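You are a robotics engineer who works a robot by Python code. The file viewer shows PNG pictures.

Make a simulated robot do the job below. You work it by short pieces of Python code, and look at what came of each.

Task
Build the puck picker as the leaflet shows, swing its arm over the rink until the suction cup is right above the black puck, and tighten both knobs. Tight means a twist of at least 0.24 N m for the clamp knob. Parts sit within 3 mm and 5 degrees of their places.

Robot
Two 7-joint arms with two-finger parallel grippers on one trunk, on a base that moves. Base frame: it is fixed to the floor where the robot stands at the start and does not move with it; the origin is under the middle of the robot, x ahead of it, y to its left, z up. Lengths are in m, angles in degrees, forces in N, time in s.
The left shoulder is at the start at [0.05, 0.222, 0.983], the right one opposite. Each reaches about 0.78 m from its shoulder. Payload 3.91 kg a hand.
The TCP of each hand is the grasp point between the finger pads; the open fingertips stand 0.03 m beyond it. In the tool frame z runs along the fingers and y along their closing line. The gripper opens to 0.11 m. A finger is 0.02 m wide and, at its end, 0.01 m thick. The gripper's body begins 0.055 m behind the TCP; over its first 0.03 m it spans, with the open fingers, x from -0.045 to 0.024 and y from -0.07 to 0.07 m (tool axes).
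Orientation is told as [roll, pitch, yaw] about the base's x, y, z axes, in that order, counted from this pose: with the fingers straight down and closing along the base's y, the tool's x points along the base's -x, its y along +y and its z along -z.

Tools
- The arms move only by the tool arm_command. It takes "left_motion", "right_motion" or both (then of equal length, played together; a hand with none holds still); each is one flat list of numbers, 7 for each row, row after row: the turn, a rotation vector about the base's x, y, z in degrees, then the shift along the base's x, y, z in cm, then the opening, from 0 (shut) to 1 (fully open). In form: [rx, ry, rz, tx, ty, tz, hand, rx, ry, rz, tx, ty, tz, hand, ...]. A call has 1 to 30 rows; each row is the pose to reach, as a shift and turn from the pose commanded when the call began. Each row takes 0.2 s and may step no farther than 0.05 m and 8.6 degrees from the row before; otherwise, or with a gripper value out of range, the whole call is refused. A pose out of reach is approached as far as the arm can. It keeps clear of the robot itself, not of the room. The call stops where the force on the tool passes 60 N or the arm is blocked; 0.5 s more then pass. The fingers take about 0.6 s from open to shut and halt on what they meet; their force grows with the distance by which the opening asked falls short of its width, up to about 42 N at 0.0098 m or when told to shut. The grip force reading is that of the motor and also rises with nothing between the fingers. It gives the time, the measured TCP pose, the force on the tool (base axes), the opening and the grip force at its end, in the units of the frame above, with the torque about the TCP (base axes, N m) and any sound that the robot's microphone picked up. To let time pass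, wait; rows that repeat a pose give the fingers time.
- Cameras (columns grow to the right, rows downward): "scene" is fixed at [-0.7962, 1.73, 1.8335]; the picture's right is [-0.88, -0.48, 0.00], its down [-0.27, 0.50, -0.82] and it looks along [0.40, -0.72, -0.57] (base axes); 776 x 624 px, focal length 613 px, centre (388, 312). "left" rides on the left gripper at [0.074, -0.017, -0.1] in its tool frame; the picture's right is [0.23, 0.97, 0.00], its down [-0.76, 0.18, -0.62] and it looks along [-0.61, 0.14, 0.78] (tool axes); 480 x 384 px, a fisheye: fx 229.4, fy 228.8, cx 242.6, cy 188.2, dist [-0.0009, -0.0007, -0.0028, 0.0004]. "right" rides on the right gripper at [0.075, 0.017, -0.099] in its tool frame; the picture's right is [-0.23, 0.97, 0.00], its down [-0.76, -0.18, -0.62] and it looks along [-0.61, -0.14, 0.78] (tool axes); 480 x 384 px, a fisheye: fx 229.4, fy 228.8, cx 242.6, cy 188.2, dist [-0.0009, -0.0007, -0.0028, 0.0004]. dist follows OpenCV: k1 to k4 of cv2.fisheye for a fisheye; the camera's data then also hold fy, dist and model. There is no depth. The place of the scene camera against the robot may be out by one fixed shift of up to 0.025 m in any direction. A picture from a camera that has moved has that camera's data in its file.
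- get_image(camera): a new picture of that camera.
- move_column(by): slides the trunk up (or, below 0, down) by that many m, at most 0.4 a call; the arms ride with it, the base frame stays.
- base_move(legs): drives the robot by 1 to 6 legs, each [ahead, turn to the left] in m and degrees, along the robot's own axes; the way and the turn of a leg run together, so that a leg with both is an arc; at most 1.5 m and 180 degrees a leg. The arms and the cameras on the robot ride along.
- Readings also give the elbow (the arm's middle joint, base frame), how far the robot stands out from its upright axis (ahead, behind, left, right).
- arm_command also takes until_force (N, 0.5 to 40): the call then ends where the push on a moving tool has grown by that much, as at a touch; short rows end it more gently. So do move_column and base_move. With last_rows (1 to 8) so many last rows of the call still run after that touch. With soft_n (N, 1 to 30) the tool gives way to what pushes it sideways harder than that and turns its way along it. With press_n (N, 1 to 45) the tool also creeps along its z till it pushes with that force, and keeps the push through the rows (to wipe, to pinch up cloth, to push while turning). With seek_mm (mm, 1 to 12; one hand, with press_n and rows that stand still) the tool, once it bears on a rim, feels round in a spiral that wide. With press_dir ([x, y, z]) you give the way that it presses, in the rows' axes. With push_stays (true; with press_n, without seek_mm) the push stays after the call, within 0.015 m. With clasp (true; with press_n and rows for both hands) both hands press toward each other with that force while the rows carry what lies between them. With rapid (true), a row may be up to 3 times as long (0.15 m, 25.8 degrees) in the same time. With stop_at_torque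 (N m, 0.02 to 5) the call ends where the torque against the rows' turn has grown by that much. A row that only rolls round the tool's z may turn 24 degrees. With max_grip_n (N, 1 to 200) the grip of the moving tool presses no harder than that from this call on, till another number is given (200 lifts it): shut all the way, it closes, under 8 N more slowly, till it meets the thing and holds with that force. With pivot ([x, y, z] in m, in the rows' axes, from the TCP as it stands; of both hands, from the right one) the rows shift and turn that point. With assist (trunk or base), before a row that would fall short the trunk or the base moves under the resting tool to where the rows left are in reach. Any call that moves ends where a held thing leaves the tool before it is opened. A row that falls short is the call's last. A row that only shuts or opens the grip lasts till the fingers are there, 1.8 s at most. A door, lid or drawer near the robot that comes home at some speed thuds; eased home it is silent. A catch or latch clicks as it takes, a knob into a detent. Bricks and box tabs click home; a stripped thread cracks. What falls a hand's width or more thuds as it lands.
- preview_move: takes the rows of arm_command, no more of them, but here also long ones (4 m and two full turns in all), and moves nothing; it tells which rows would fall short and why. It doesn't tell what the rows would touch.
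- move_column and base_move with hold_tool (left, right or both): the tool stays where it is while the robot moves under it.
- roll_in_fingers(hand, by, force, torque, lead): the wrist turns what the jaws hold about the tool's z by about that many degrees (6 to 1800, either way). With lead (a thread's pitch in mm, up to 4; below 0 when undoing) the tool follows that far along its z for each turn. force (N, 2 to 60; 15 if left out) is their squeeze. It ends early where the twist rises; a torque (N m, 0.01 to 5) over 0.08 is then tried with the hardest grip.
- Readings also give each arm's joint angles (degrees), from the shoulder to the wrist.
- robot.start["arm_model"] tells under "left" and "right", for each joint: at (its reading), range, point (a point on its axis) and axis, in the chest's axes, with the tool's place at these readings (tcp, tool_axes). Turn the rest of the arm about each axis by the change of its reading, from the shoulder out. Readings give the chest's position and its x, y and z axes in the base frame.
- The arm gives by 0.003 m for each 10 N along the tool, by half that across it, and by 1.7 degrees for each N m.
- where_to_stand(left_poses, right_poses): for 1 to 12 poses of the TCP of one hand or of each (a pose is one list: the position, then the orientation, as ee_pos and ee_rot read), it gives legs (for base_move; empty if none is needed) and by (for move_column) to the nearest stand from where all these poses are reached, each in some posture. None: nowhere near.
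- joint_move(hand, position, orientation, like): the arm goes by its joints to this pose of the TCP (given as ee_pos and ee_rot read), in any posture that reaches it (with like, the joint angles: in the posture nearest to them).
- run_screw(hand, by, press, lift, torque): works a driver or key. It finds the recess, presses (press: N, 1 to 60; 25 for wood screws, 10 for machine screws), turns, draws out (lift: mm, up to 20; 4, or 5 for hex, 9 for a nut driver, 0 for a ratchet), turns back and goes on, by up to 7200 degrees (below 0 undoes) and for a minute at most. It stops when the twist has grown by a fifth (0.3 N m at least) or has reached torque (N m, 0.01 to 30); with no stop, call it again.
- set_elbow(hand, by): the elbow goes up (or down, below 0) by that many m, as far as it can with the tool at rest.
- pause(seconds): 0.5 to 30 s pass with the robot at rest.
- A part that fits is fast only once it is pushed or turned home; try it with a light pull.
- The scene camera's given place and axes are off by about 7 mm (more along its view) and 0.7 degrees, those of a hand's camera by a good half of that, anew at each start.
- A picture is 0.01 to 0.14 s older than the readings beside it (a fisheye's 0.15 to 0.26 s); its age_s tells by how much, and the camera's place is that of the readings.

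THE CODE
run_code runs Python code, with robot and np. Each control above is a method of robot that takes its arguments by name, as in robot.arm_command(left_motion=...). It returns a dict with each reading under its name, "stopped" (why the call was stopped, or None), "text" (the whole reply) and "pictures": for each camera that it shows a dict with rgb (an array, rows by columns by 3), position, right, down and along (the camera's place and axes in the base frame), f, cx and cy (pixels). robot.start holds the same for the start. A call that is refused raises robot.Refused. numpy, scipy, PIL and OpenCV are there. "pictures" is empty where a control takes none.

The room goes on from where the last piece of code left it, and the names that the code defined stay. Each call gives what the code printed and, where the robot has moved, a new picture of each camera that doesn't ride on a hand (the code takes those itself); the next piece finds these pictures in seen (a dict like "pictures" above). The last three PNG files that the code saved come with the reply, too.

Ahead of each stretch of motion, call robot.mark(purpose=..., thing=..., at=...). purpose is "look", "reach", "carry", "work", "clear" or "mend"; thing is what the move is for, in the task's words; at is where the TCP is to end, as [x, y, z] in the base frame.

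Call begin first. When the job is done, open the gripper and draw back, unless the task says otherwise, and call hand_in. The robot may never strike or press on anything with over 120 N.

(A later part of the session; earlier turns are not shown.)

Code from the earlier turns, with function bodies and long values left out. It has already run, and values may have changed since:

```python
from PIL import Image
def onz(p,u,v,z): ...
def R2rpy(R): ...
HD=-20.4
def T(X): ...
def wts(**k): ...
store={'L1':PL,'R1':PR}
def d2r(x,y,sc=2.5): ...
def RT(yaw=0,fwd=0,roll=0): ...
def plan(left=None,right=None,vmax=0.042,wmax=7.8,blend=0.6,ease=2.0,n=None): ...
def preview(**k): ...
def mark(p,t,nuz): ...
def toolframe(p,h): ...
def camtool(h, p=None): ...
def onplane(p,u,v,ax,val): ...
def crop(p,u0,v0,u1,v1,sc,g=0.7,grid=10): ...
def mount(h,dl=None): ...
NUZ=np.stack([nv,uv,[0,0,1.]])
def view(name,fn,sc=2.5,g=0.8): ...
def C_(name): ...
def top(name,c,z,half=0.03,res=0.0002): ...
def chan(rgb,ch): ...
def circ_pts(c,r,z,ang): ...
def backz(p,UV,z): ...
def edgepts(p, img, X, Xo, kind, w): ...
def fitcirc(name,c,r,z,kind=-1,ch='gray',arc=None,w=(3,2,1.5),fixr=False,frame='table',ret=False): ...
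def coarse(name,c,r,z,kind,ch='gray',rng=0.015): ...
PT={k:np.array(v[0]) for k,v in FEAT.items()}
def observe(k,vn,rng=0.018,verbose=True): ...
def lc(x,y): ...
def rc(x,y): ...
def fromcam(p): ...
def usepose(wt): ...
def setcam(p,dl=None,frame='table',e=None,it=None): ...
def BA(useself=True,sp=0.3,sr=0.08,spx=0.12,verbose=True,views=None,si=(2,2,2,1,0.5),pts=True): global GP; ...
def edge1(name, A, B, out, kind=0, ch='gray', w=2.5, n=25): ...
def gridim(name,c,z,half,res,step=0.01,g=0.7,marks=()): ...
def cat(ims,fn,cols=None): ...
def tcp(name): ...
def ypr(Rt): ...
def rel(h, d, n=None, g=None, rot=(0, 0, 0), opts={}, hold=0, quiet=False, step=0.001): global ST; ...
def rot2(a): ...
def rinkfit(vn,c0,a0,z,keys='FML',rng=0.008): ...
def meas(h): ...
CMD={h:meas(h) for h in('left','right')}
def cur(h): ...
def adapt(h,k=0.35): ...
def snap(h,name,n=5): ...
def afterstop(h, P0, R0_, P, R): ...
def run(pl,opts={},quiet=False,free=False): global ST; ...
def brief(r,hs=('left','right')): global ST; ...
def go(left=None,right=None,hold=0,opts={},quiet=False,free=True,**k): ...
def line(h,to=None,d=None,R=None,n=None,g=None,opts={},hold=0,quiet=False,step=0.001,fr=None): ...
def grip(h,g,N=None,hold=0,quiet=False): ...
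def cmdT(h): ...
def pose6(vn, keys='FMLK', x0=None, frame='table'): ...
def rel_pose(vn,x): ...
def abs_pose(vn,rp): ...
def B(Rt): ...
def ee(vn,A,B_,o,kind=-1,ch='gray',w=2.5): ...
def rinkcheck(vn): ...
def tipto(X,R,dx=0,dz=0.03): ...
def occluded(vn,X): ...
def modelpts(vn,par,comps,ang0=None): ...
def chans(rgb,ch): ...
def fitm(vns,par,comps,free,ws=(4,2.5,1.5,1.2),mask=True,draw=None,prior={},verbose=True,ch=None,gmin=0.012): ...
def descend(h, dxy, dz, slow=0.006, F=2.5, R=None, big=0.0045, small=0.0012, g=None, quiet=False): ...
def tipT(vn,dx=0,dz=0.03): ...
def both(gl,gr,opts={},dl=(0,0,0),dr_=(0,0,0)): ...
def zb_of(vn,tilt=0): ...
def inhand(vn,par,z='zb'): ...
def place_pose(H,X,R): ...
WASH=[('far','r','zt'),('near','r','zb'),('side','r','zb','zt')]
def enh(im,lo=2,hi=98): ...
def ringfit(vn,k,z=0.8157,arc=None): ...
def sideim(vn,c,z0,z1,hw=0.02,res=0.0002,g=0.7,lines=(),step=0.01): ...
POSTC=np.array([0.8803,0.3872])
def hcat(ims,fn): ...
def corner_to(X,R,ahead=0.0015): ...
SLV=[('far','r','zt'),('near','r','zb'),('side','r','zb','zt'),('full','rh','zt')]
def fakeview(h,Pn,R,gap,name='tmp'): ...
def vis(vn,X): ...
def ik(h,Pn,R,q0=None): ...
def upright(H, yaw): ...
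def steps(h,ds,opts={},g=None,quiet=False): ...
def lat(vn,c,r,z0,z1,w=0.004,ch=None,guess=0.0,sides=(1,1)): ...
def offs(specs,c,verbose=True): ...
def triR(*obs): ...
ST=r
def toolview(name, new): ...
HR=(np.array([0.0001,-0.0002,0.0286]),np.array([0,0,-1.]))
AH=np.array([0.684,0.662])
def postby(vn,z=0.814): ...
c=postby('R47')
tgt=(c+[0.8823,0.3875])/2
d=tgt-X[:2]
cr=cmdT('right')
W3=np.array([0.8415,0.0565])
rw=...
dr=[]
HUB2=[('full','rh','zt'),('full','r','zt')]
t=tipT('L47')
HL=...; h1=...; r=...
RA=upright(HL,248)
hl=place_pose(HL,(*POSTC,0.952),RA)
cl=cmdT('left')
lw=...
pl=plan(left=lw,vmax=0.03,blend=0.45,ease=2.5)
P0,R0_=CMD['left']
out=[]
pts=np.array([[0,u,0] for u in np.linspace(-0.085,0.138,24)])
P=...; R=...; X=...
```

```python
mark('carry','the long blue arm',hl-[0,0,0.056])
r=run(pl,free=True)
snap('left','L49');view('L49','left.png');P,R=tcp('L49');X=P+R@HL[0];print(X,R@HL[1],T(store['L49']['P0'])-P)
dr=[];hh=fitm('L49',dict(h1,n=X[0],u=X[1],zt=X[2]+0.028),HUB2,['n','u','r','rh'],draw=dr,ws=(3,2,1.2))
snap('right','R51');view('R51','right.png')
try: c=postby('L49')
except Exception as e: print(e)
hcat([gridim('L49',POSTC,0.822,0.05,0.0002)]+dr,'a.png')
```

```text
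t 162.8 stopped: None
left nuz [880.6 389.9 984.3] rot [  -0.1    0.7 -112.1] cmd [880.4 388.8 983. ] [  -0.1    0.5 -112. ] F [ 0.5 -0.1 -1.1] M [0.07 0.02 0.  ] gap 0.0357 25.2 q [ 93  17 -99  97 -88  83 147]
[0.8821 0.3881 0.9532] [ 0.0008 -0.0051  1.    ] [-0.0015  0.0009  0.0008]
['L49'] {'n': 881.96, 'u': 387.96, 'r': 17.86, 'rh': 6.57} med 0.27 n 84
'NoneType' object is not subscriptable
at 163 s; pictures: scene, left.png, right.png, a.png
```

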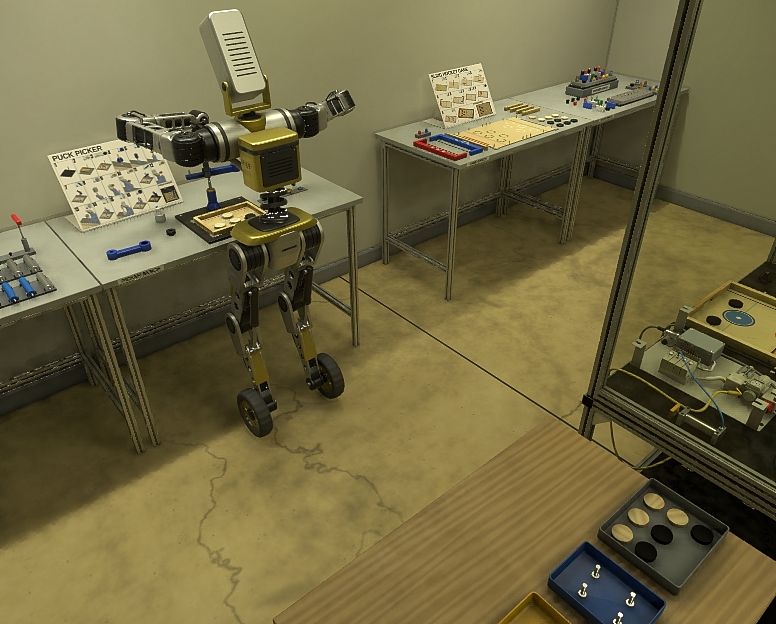

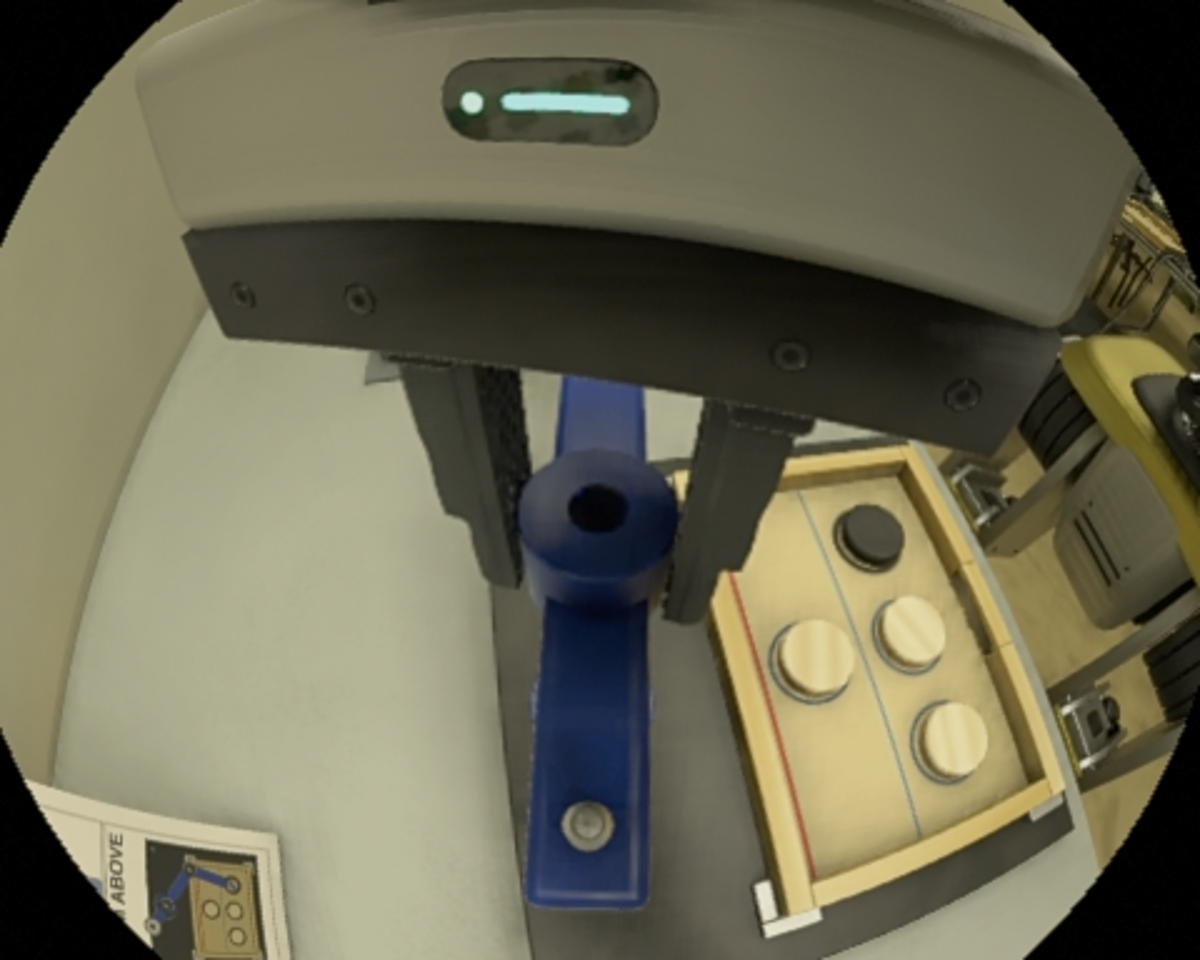

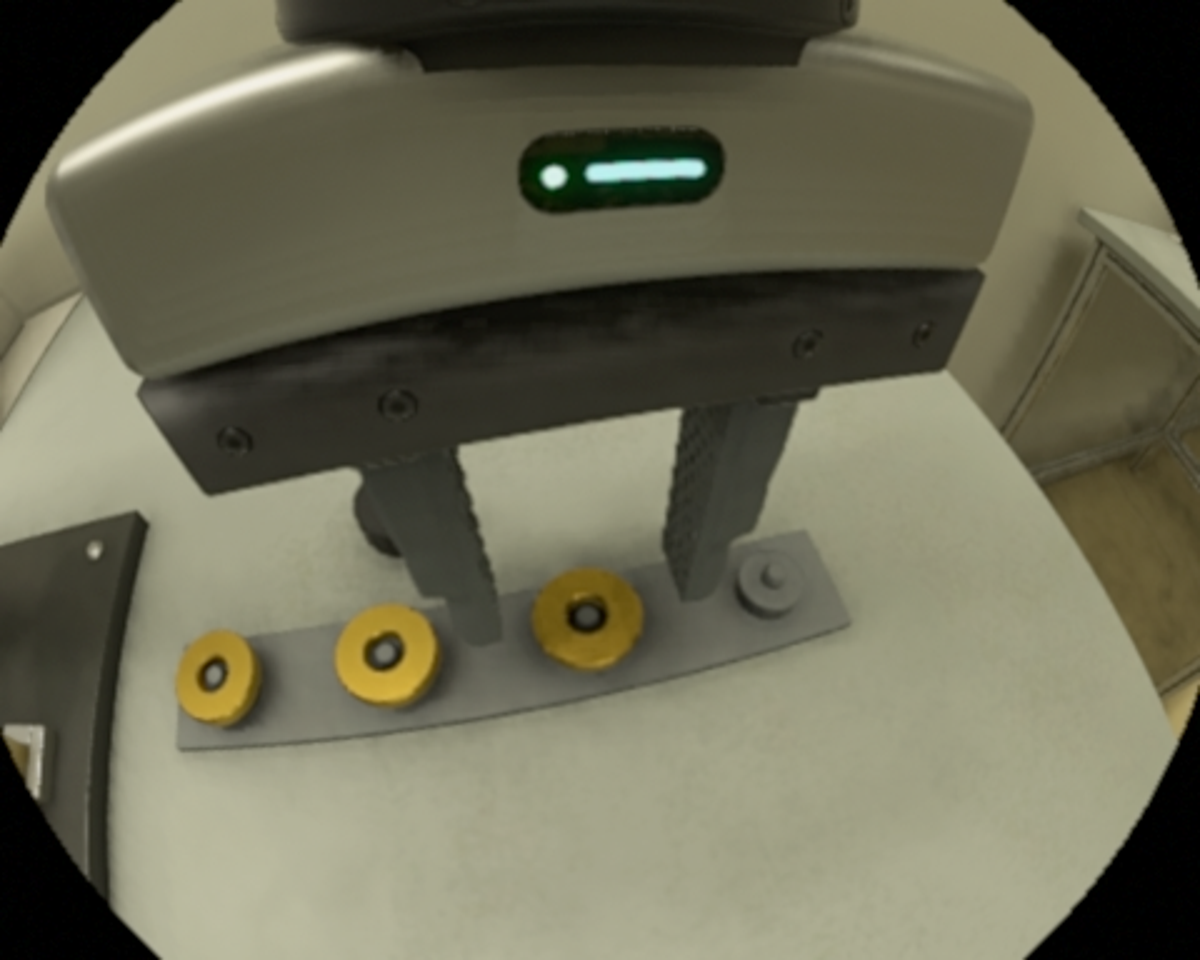

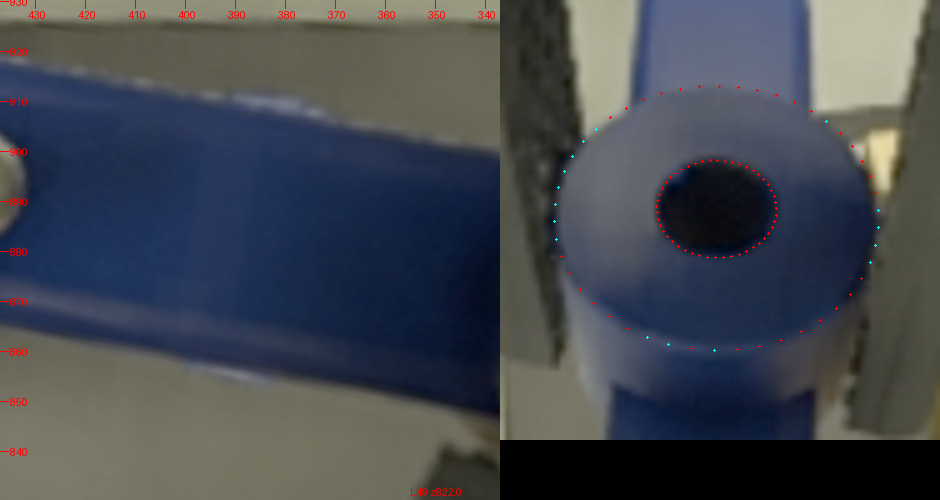

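```python
zt=0.8325
def rinkedges(vn,right=True):
    a=ee(vn,(0.8153,0.40,zt),(0.8153,0.48,zt),(1,0,0),0,'gray',w=2.5) ;ai=ee(vn,(0.8033,0.40,zt),(0.8033,0.48,zt),(-1,0,0),0,'gray',w=2.5)
    l=ee(vn,(0.67,0.507,zt),(0.79,0.507,zt),(0,1,0),-1,'gray',w=2.5);rr=ee(vn,(0.67,0.267,zt),(0.74,0.267,zt),(0,-1,0),-1,'gray',w=2.5);f=ee(vn,(0.6453,0.30,zt),(0.6453,0.48,zt),(-1,0,0),-1,'gray',w=2.5)
    pb=ee(vn,(0.9285,0.36,0.812),(0.9285,0.50,0.812),(1,0,0),1,'gray',w=3)
    print(vn,'back',a,ai,'left',l,'right',rr,'front',f,'plate back',pb)
for vn in('L49','L46','L42','R47'): rinkedges(vn)
for k,arc in(('L',[(100,260)]),('M',[(100,260)]),('F',[(100,260)]),('K',[(100,260)])):
    ringfit('L49',k,0.816,arc=arc)
for vn in('L46','L42','R47'): postby(vn)
hcat([gridim('L49',(0.79,0.39),0.819,(0.15,0.16),0.00033,0.02),gridim('L49',(0.812,0.504),0.819,0.02,0.0001,0.005),gridim('L46',(0.812,0.504),0.819,0.02,0.0001,0.005)],'a.png')
```

```text
L49 back [817.9 817.8] [805.  805.3] left [504.5 504.3] right [264.8 264.8] front [648.7 648.3] plate back [927.2 927.7]
L46 back [815.1 815.3] [804.  803.8] left [507.2 506.6] right None front None plate back [924.4 924.1]
L42 back [816.6 816.7] [805.4 805.1] left [506.2 505.8] right None front None plate back [925.4 925.2]
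R47 back [817.4 817.4] [806.  805.9] left [507.1 506.8] right None front None plate back [926.4 926.1]
L49 ring L [768.9 385.1] 41 41
L49 ring M [700.3 383.1] 27 41
L49 ring F [706.1 449.6] 41 41
L49 ring K 0.0225 [706.8 321. ] 38 41
L49 ring K 0.0197 [706.2 320.6] 31 41
L46 post by screws [880.6 386.9] span 258.7 yaw -0.11
L42 post by screws [882.  386.3] span 258.3 yaw -0.01
R47 post by screws [882.9 387.1] span 259.6 yaw 0.04
at 163 s; pictures: a.png
```

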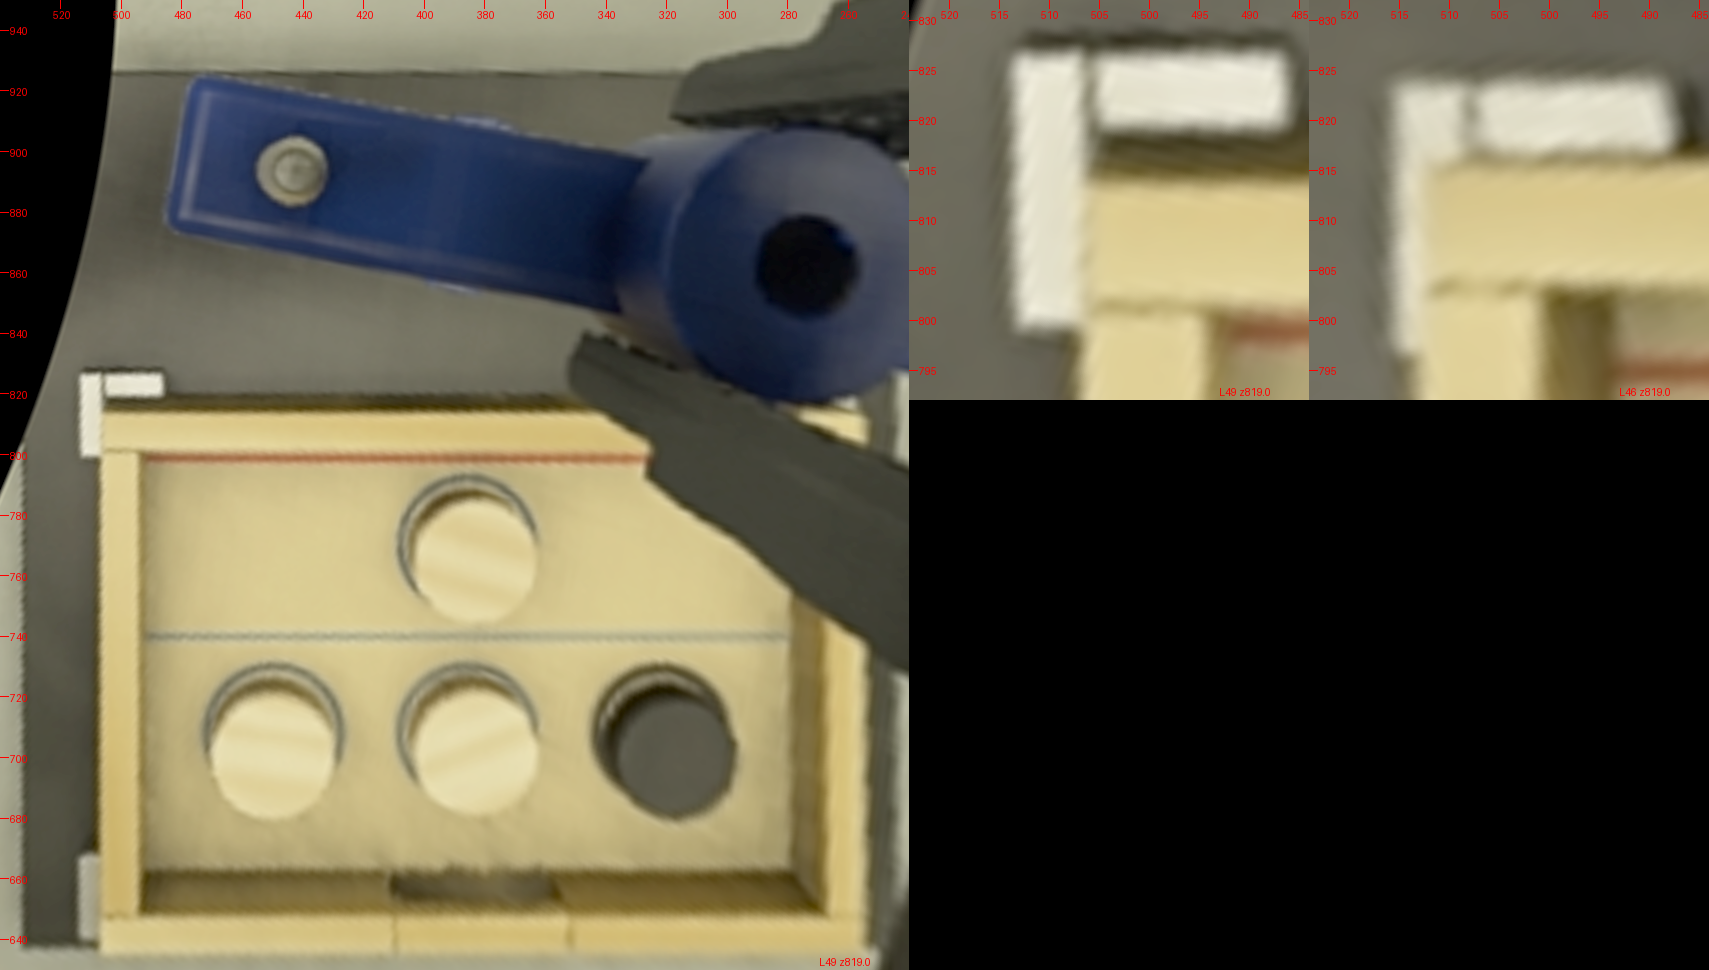

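```python
r=line('left',d=(0.0008,-0.0027,-0.002),n=3)
snap('left','L50');P,R=tcp('L50');X=P+R@HL[0];print(X);rinkedges('L50')
```

```text
t 163.8 stopped: None
left nuz [880.9 386.7 982.1] rot [  -0.2    0.8 -111.5] cmd [881.2 386.1 981. ] [  -0.1    0.5 -112. ] F [ 1.1 -0.9 -1.1] M [ 0.06  0.02 -0.03] gap 0.0357 25.5 q [ 93  17 -99  96 -88  83 148]
[0.882  0.3844 0.9517]
L50 back [817.2 817.4] [804.4 804.8] left [504.8 504.1] right [264.5 264.3] front [647.3 647.6] plate back [926.8 927.6]
at 164 s; pictures: scene
```

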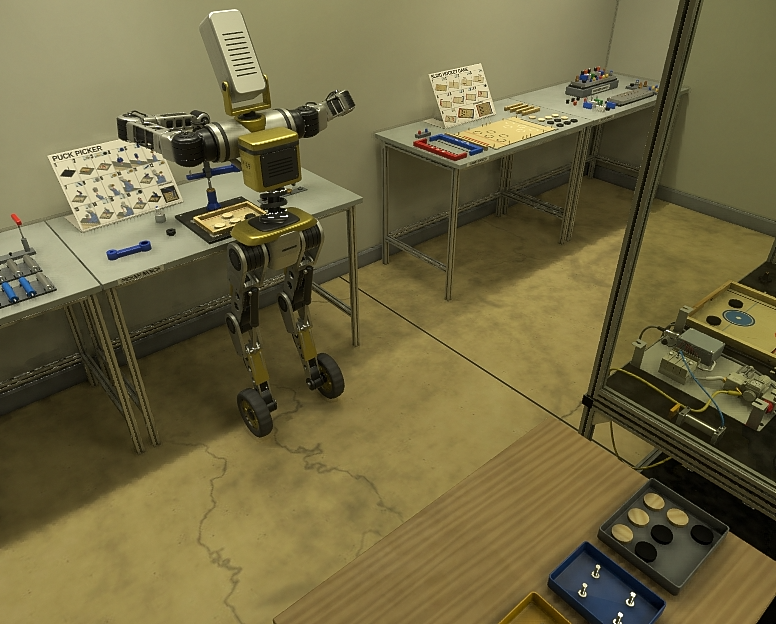

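```python
r=descend('left',(0.0004,0.0001),0.030,slow=0.028,small=0.002,F=6)
snap('left','L51');P,R=tcp('L51');X=P+R@HL[0];print(X);rinkedges('L51')
```

```text
t 167.3 stopped: None
left nuz [881.5 385.8 952.2] rot [  -0.2    0.5 -111.5] cmd [881.6 386.2 951. ] [  -0.1    0.5 -112. ] F [-1.  -2.8 -0.9] M [-0.01  0.02  0.01] gap 0.0357 25.4 q [  90   16 -101   96  -91   80  148]
[0.8818 0.3835 0.9213]
L51 back [816.9 816.9] [804.6 804.9] left [505.  504.3] right [265.7 264.4] front [641.4 641.5] plate back [926.1 926.9]
at 167 s; pictures: scene
```

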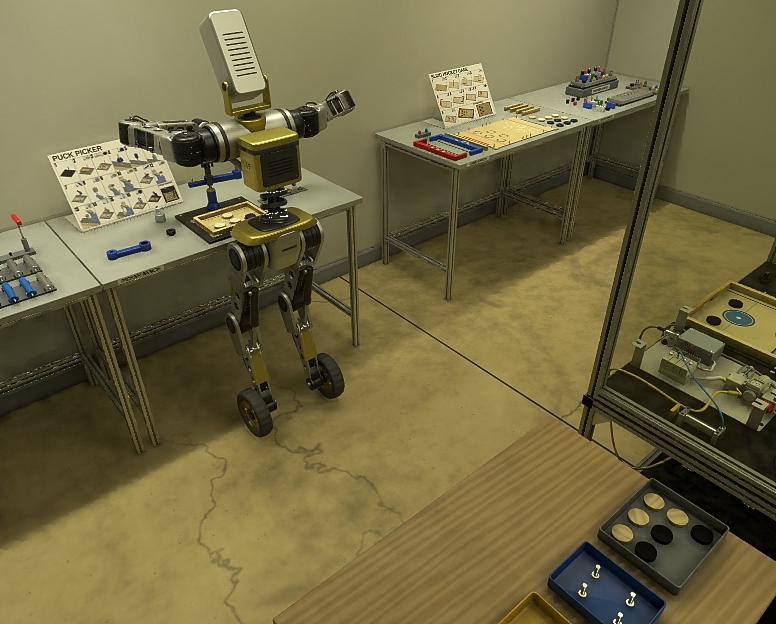

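```python
r=descend('left',(-0.0002,-0.0006),0.029,slow=0.009,F=8,big=0.005,small=0.0015)
snap('left','L52');P,R=tcp('L52');X=P+R@HL[0];print(X);view('L52','left.png')
```

```text
t 170.1 stopped: stopped in row 11 (left hand): the force on the tool changed by as much as was asked; the commanded pose now lies on the row's line, as far along as t
left nuz [880.9 385.5 928.1] rot [  -0.1    0.6 -111.5] cmd [881.4 385.6 928.1] [  -0.1    0.5 -112. ] F [0.5 1.3 0.8] M [0.02 0.01 0.05] gap 0.0357 25.2 q [  88   16 -102   94  -94   78  148]
[0.8811 0.3832 0.8973]
at 170 s; pictures: scene, left.png
```

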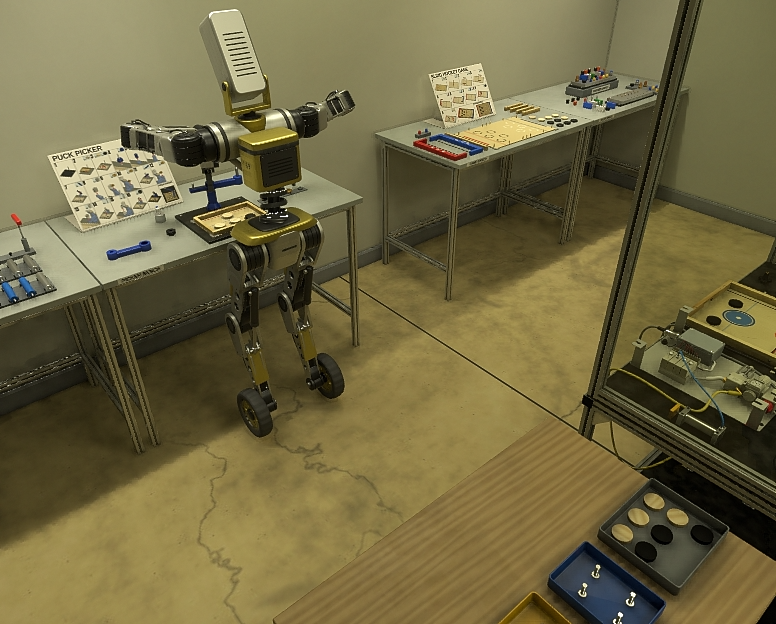

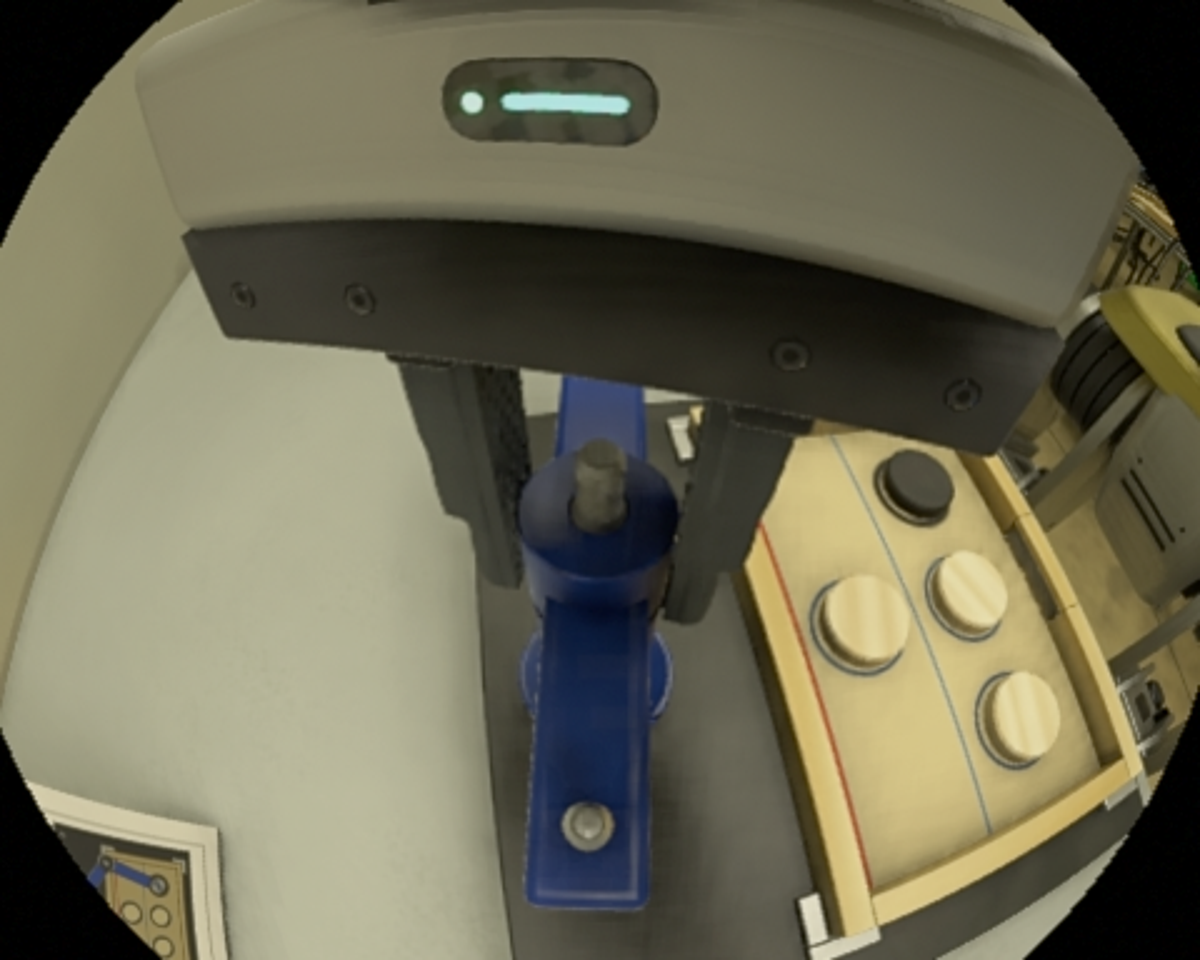

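```python
cl=cmdT('left');WT=np.array([0.9376,0.5905])
lw=[(cl+[0,0,0.065],None,0.5),((0.92,0.53,0.985),RT(185),0.54),((*WT,0.915),RT(135),0.54),((*WT,0.868),RT(130),0.54)]
pv=preview(left=lw,blend=0.5)
if 'every row' in pv['text']:
    mark('clear','the long blue arm',cl+[0,0,0.065]);grip('left',0.5,quiet=True)
    snap('left','L53')
    mark('reach','the counterweight',(*WT,0.831))
    r=go(left=lw,blend=0.5);snap('left','L54');view('L54','left.png')
dr=[]
WTM=[('far','r','zt'),('near','r','zb'),('side','r','zb','zt'),('full','rh','zt')]
w=fitm('L54',dict(n=WT[0],u=WT[1],r=0.02,rh=0.0045,zt=0.831,zb=0.80),WTM,['n','u','r','rh','zt'],draw=dr,ws=(5,3,2,1.2));print(tipT('L54'))
for vn in('L48','L52','L53'):
    P,R=tcp(vn);X=P+R@HL[0];c=X[:2]+(R@[0.0685,0.0146,0])[:2]*np.array([1,1])
    q=onz(C_(vn),*d2r(588,826),X[2]+0.033)
    pn=fitm(vn,dict(n=q[0],u=q[1],r=0.004,zt=X[2]+0.031),[('full','r','zt')],['n','u','r'],draw=dr if vn=='L53' else None,ws=(2,1.5,1.2));v=np.array([pn['n'],pn['u']])-X[:2];print(np.linalg.norm(v),np.degrees(np.arctan2(v[1],v[0])))
cat(dr,'a.png')
def take_washer(guess,tag):
    snap('right',tag+'a');w=fitm(tag+'a',dict(n=guess[0],u=guess[1],r=0.016,zt=0.8155,zb=0.8125),WASH,['n','u','r'],ch='yel',ws=(5,3,2,1.5));t=tipT(tag+'a');print(t,'ee z',ST['right_ee_pos'][2],'cmd',cmdT('right')[2])
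    zt=(t[2]+0.03+ST['right_ee_pos'][2]+cmdT('right')[2])/3
    if np.hypot(w['n']-t[0],w['u']-t[1])>0.006: print('washer not where expected');return None
    r=descend('right',(w['n']-t[0],w['u']-t[1]),zt-0.8405,slow=0.002,quiet=True)
    if r['stopped']: brief(r,['right']);return None
    r=grip('right',0,15);snap('right',tag+'b');return r
mark('reach','the second brass washer',(*W3,0.84));take_washer(W3,'W2');crop(store['W2b'],195,95,295,195,6,0.55).rotate(180).save('b.png')
```

```text
preview 19 rows: every row is in reach
t 175.0 stopped: None
left nuz [938.5 591.  867.7] rot [ -0.1   0.1 130.2] cmd [937.9 590.7 867.9] [ -0.    0.  130.1] F [ 0.3  0.4 -0.2] M [ 0.01  0.   -0.01] gap 0.0597 0.0 q [  81   43 -104   90  -97   70   -1]
['L54'] {'n': 936.3, 'u': 590.09, 'r': 19.42, 'rh': 4.76, 'zt': 832.47} med 0.13 n 111
[0.9379 0.5907 0.8376]
['L48'] {'n': 681.35, 'u': 595.83, 'r': 4.09} med 0.19 n 44
0.06658526271051171 -90.25753500548737
['L52'] {'n': 892.75, 'u': 448.64, 'r': 4.29} med 0.12 n 51
0.06652121142370489 79.88996358787982
['L53'] {'n': 894.47, 'u': 449.26, 'r': 3.69} med 0.15 n 36
0.06664994086679256 80.47491419702251
['W2a'] {'n': 842.28, 'u': 55.93, 'r': 16.02} med 0.2 n 69
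[0.8421 0.0566 0.8301] ee z 0.86 cmd 0.8606
t 178.1 stopped: None
right nuz [841.8  55.7 839.7] rot [ 0.  -0.1 -0.1] cmd [841.6  56.4 840.9] [-0. -0. -0.] F [ 0.3 -0.7  0.1] M [-0.01  0.05 -0.02] gap 0.0312 12.3 q [  88   64 -121  108 -102   59 -132]
 > left_mean force [-0.08, -0.21, -0.22]
 > right_mean force [0.05, 0.21, -0.05]
at 178 s; pictures: scene, left.png, a.png, b.png
```

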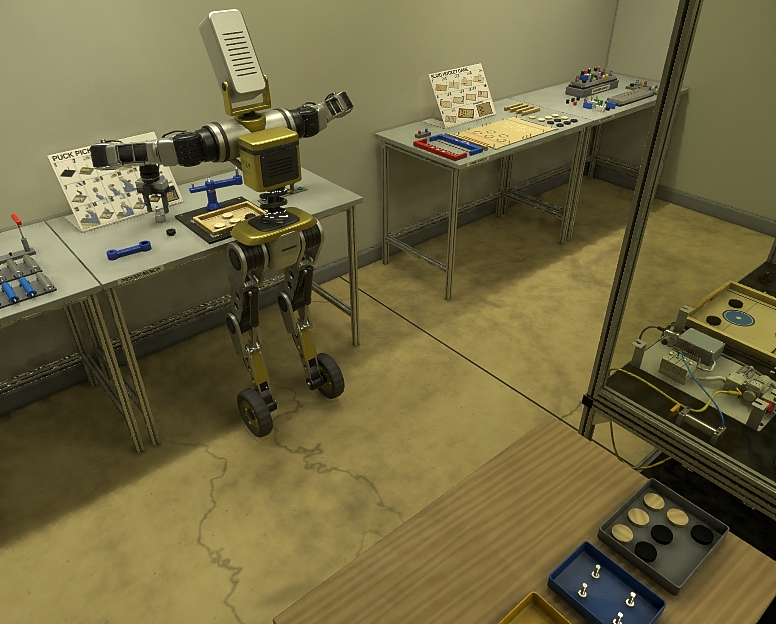

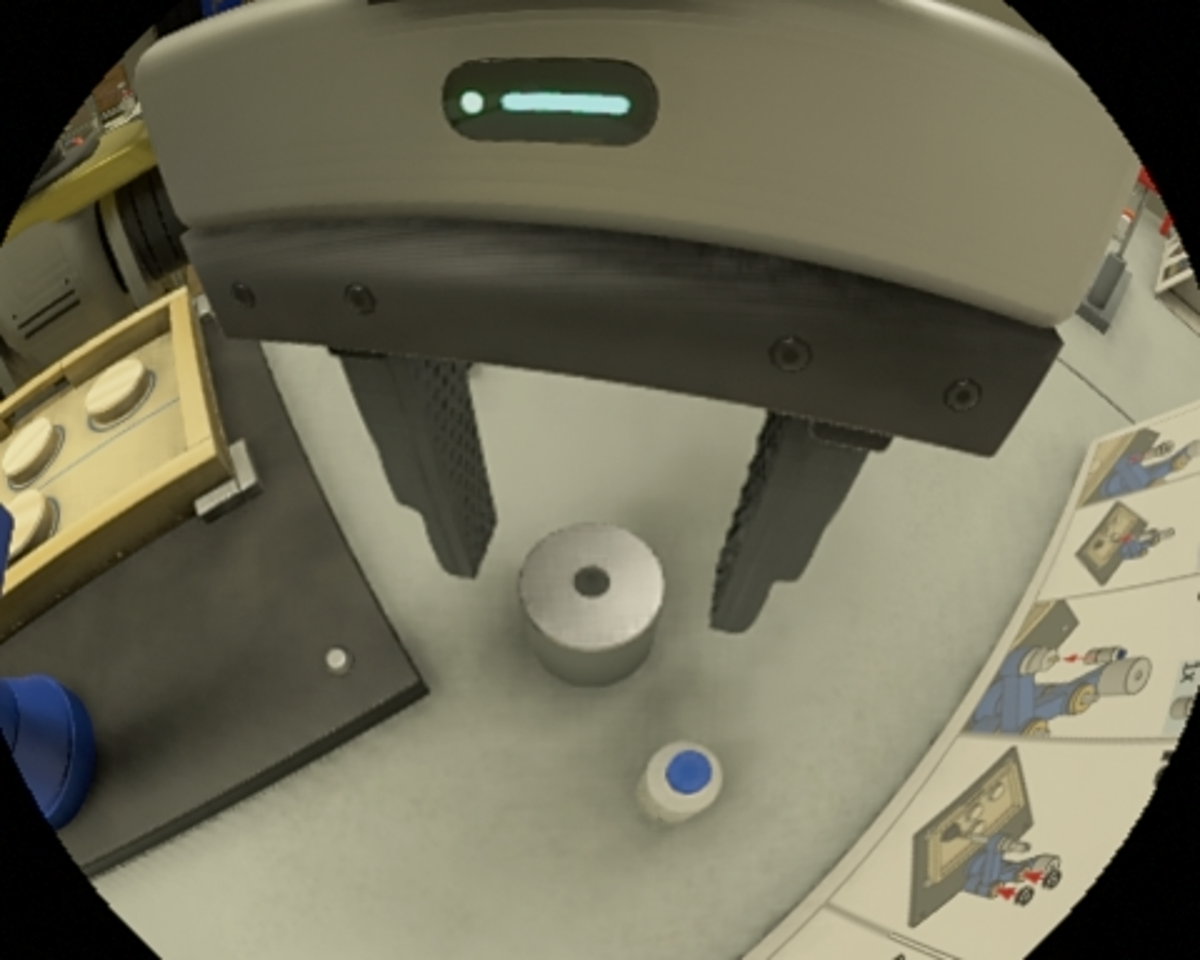

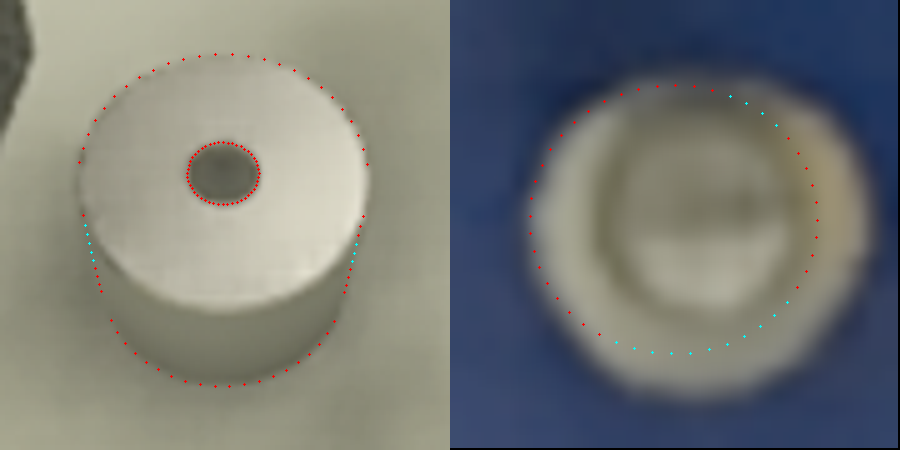

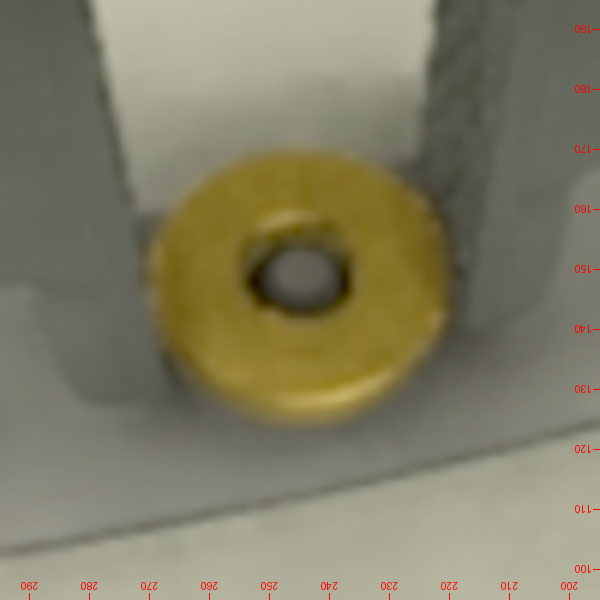

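```python
print(WTM,WASH,HUB2,SLV)
print(cmdT('left'),cmdT('right'))
```

```text
[('far', 'r', 'zt'), ('near', 'r', 'zb'), ('side', 'r', 'zb', 'zt'), ('full', 'rh', 'zt')] [('far', 'r', 'zt'), ('near', 'r', 'zb'), ('side', 'r', 'zb', 'zt')] [('full', 'rh', 'zt'), ('full', 'r', 'zt')] [('far', 'r', 'zt'), ('near', 'r', 'zb'), ('side', 'r', 'zb', 'zt'), ('full', 'rh', 'zt')]
[0.9379 0.5907 0.8679] [0.8416 0.0564 0.8409]
at 178 s; pictures: none, as the robot has not moved
```

```python
snap('left','L54b');view('L54b','a.png')
r=robot.get_image(camera='scene');im=r['pictures']['scene']['rgb'] if 'pictures' in r else r['rgb']
Image.fromarray(im).resize((1552,1248),Image.BICUBIC).save('b.png')
view('W2b','c.png')
```

```text
at 178 s; pictures: a.png, b.png, c.png
```

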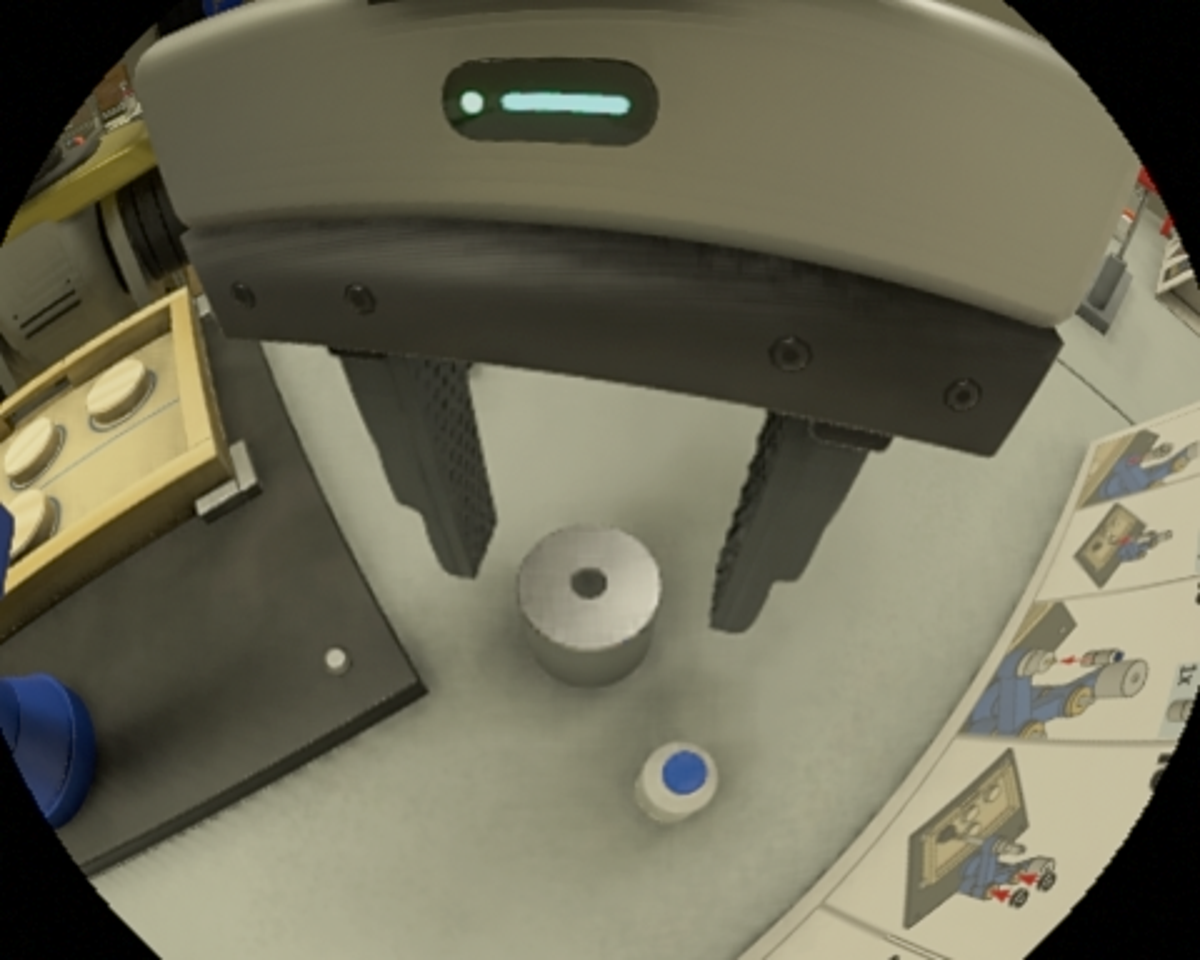

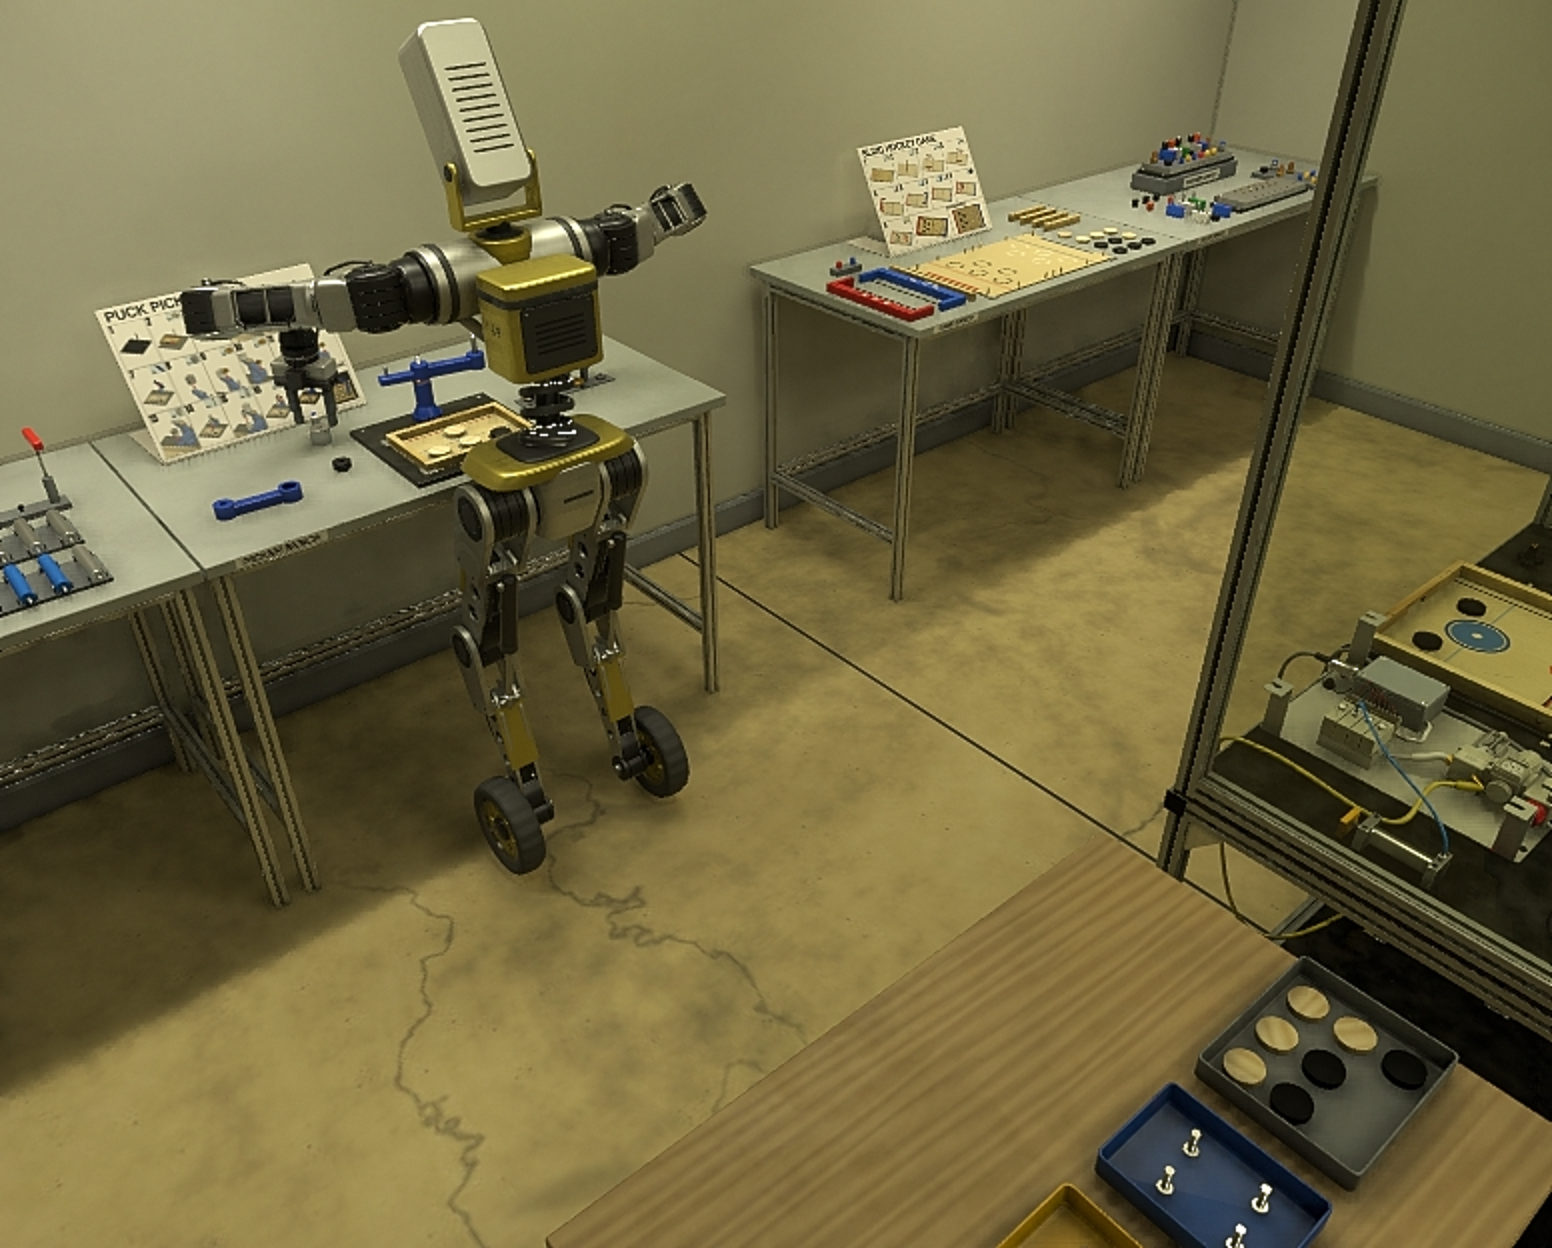

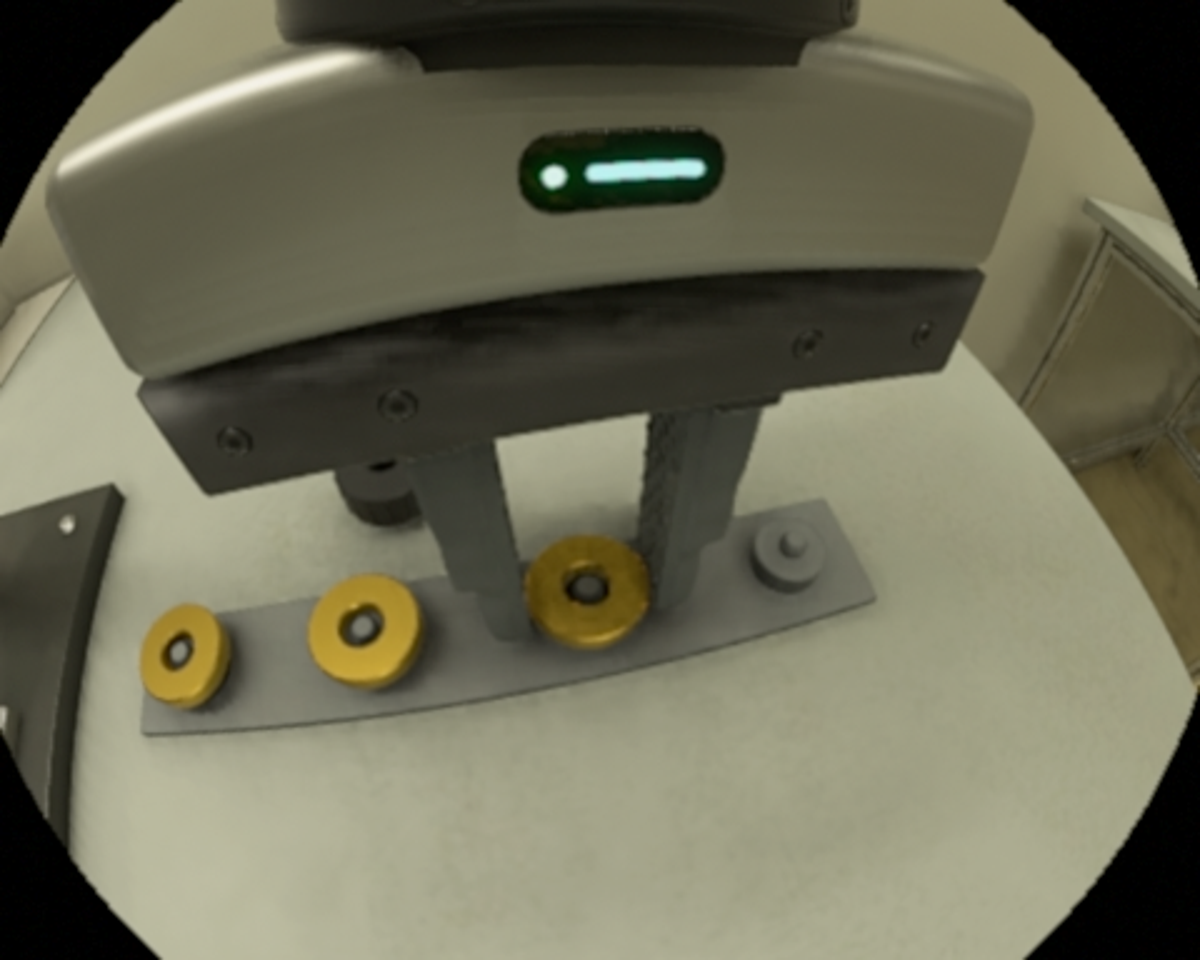

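```python
mark('reach','counterweight',(0.9363,0.5901,0.831))
r=descend('left',(-0.0016,-0.0006),0.039,slow=0.007)
r=grip('left',0,30)
snap('left','L55');view('L55','a.png')
D=[];w2=fitm('L55',dict(w),WTM,['n','u','r','zt'],draw=D);cat(D).save('b.png') if False else D[0].save('b.png')
print(tipT('L55'),zb_of('L55'))
```

```text
t 181.7 stopped: stopped in row 14 (left hand): the force on the tool changed by as much as was asked; the commanded pose now lies on the row's line, as far along as t
left nuz [935.2 590.  830. ] rot [ -0.1   0.2 130.4] cmd [936.3 590.1 830. ] [ -0.    0.  130.1] F [-0.6  0.2 -0.3] M [ 0.01 -0.01 -0.03] gap 0.0597 0.1 q [  78   41 -106   86  -99   65   -1]
t 183.1 stopped: None
left nuz [935.9 590.4 830.7] rot [  0.    0.2 130.4] cmd [936.3 590.1 830. ] [ -0.    0.  130.1] F [ 0.5 -0.8  0.1] M [ 0.01 -0.01  0.03] gap 0.0395 25.2 q [  78   41 -106   86  -99   65   -1]
 > left_mean force [0.12, -0.1, -0.03]
 > right_mean force [-0.16, 0.19, -0.1]
['L55'] {'n': 935.51, 'u': 588.32, 'r': 19.02, 'zt': 832.47} med 0.23 n 95
[0.9345 0.5893 0.7996] 0.7993787613217138
at 183 s; pictures: scene, a.png, b.png
```

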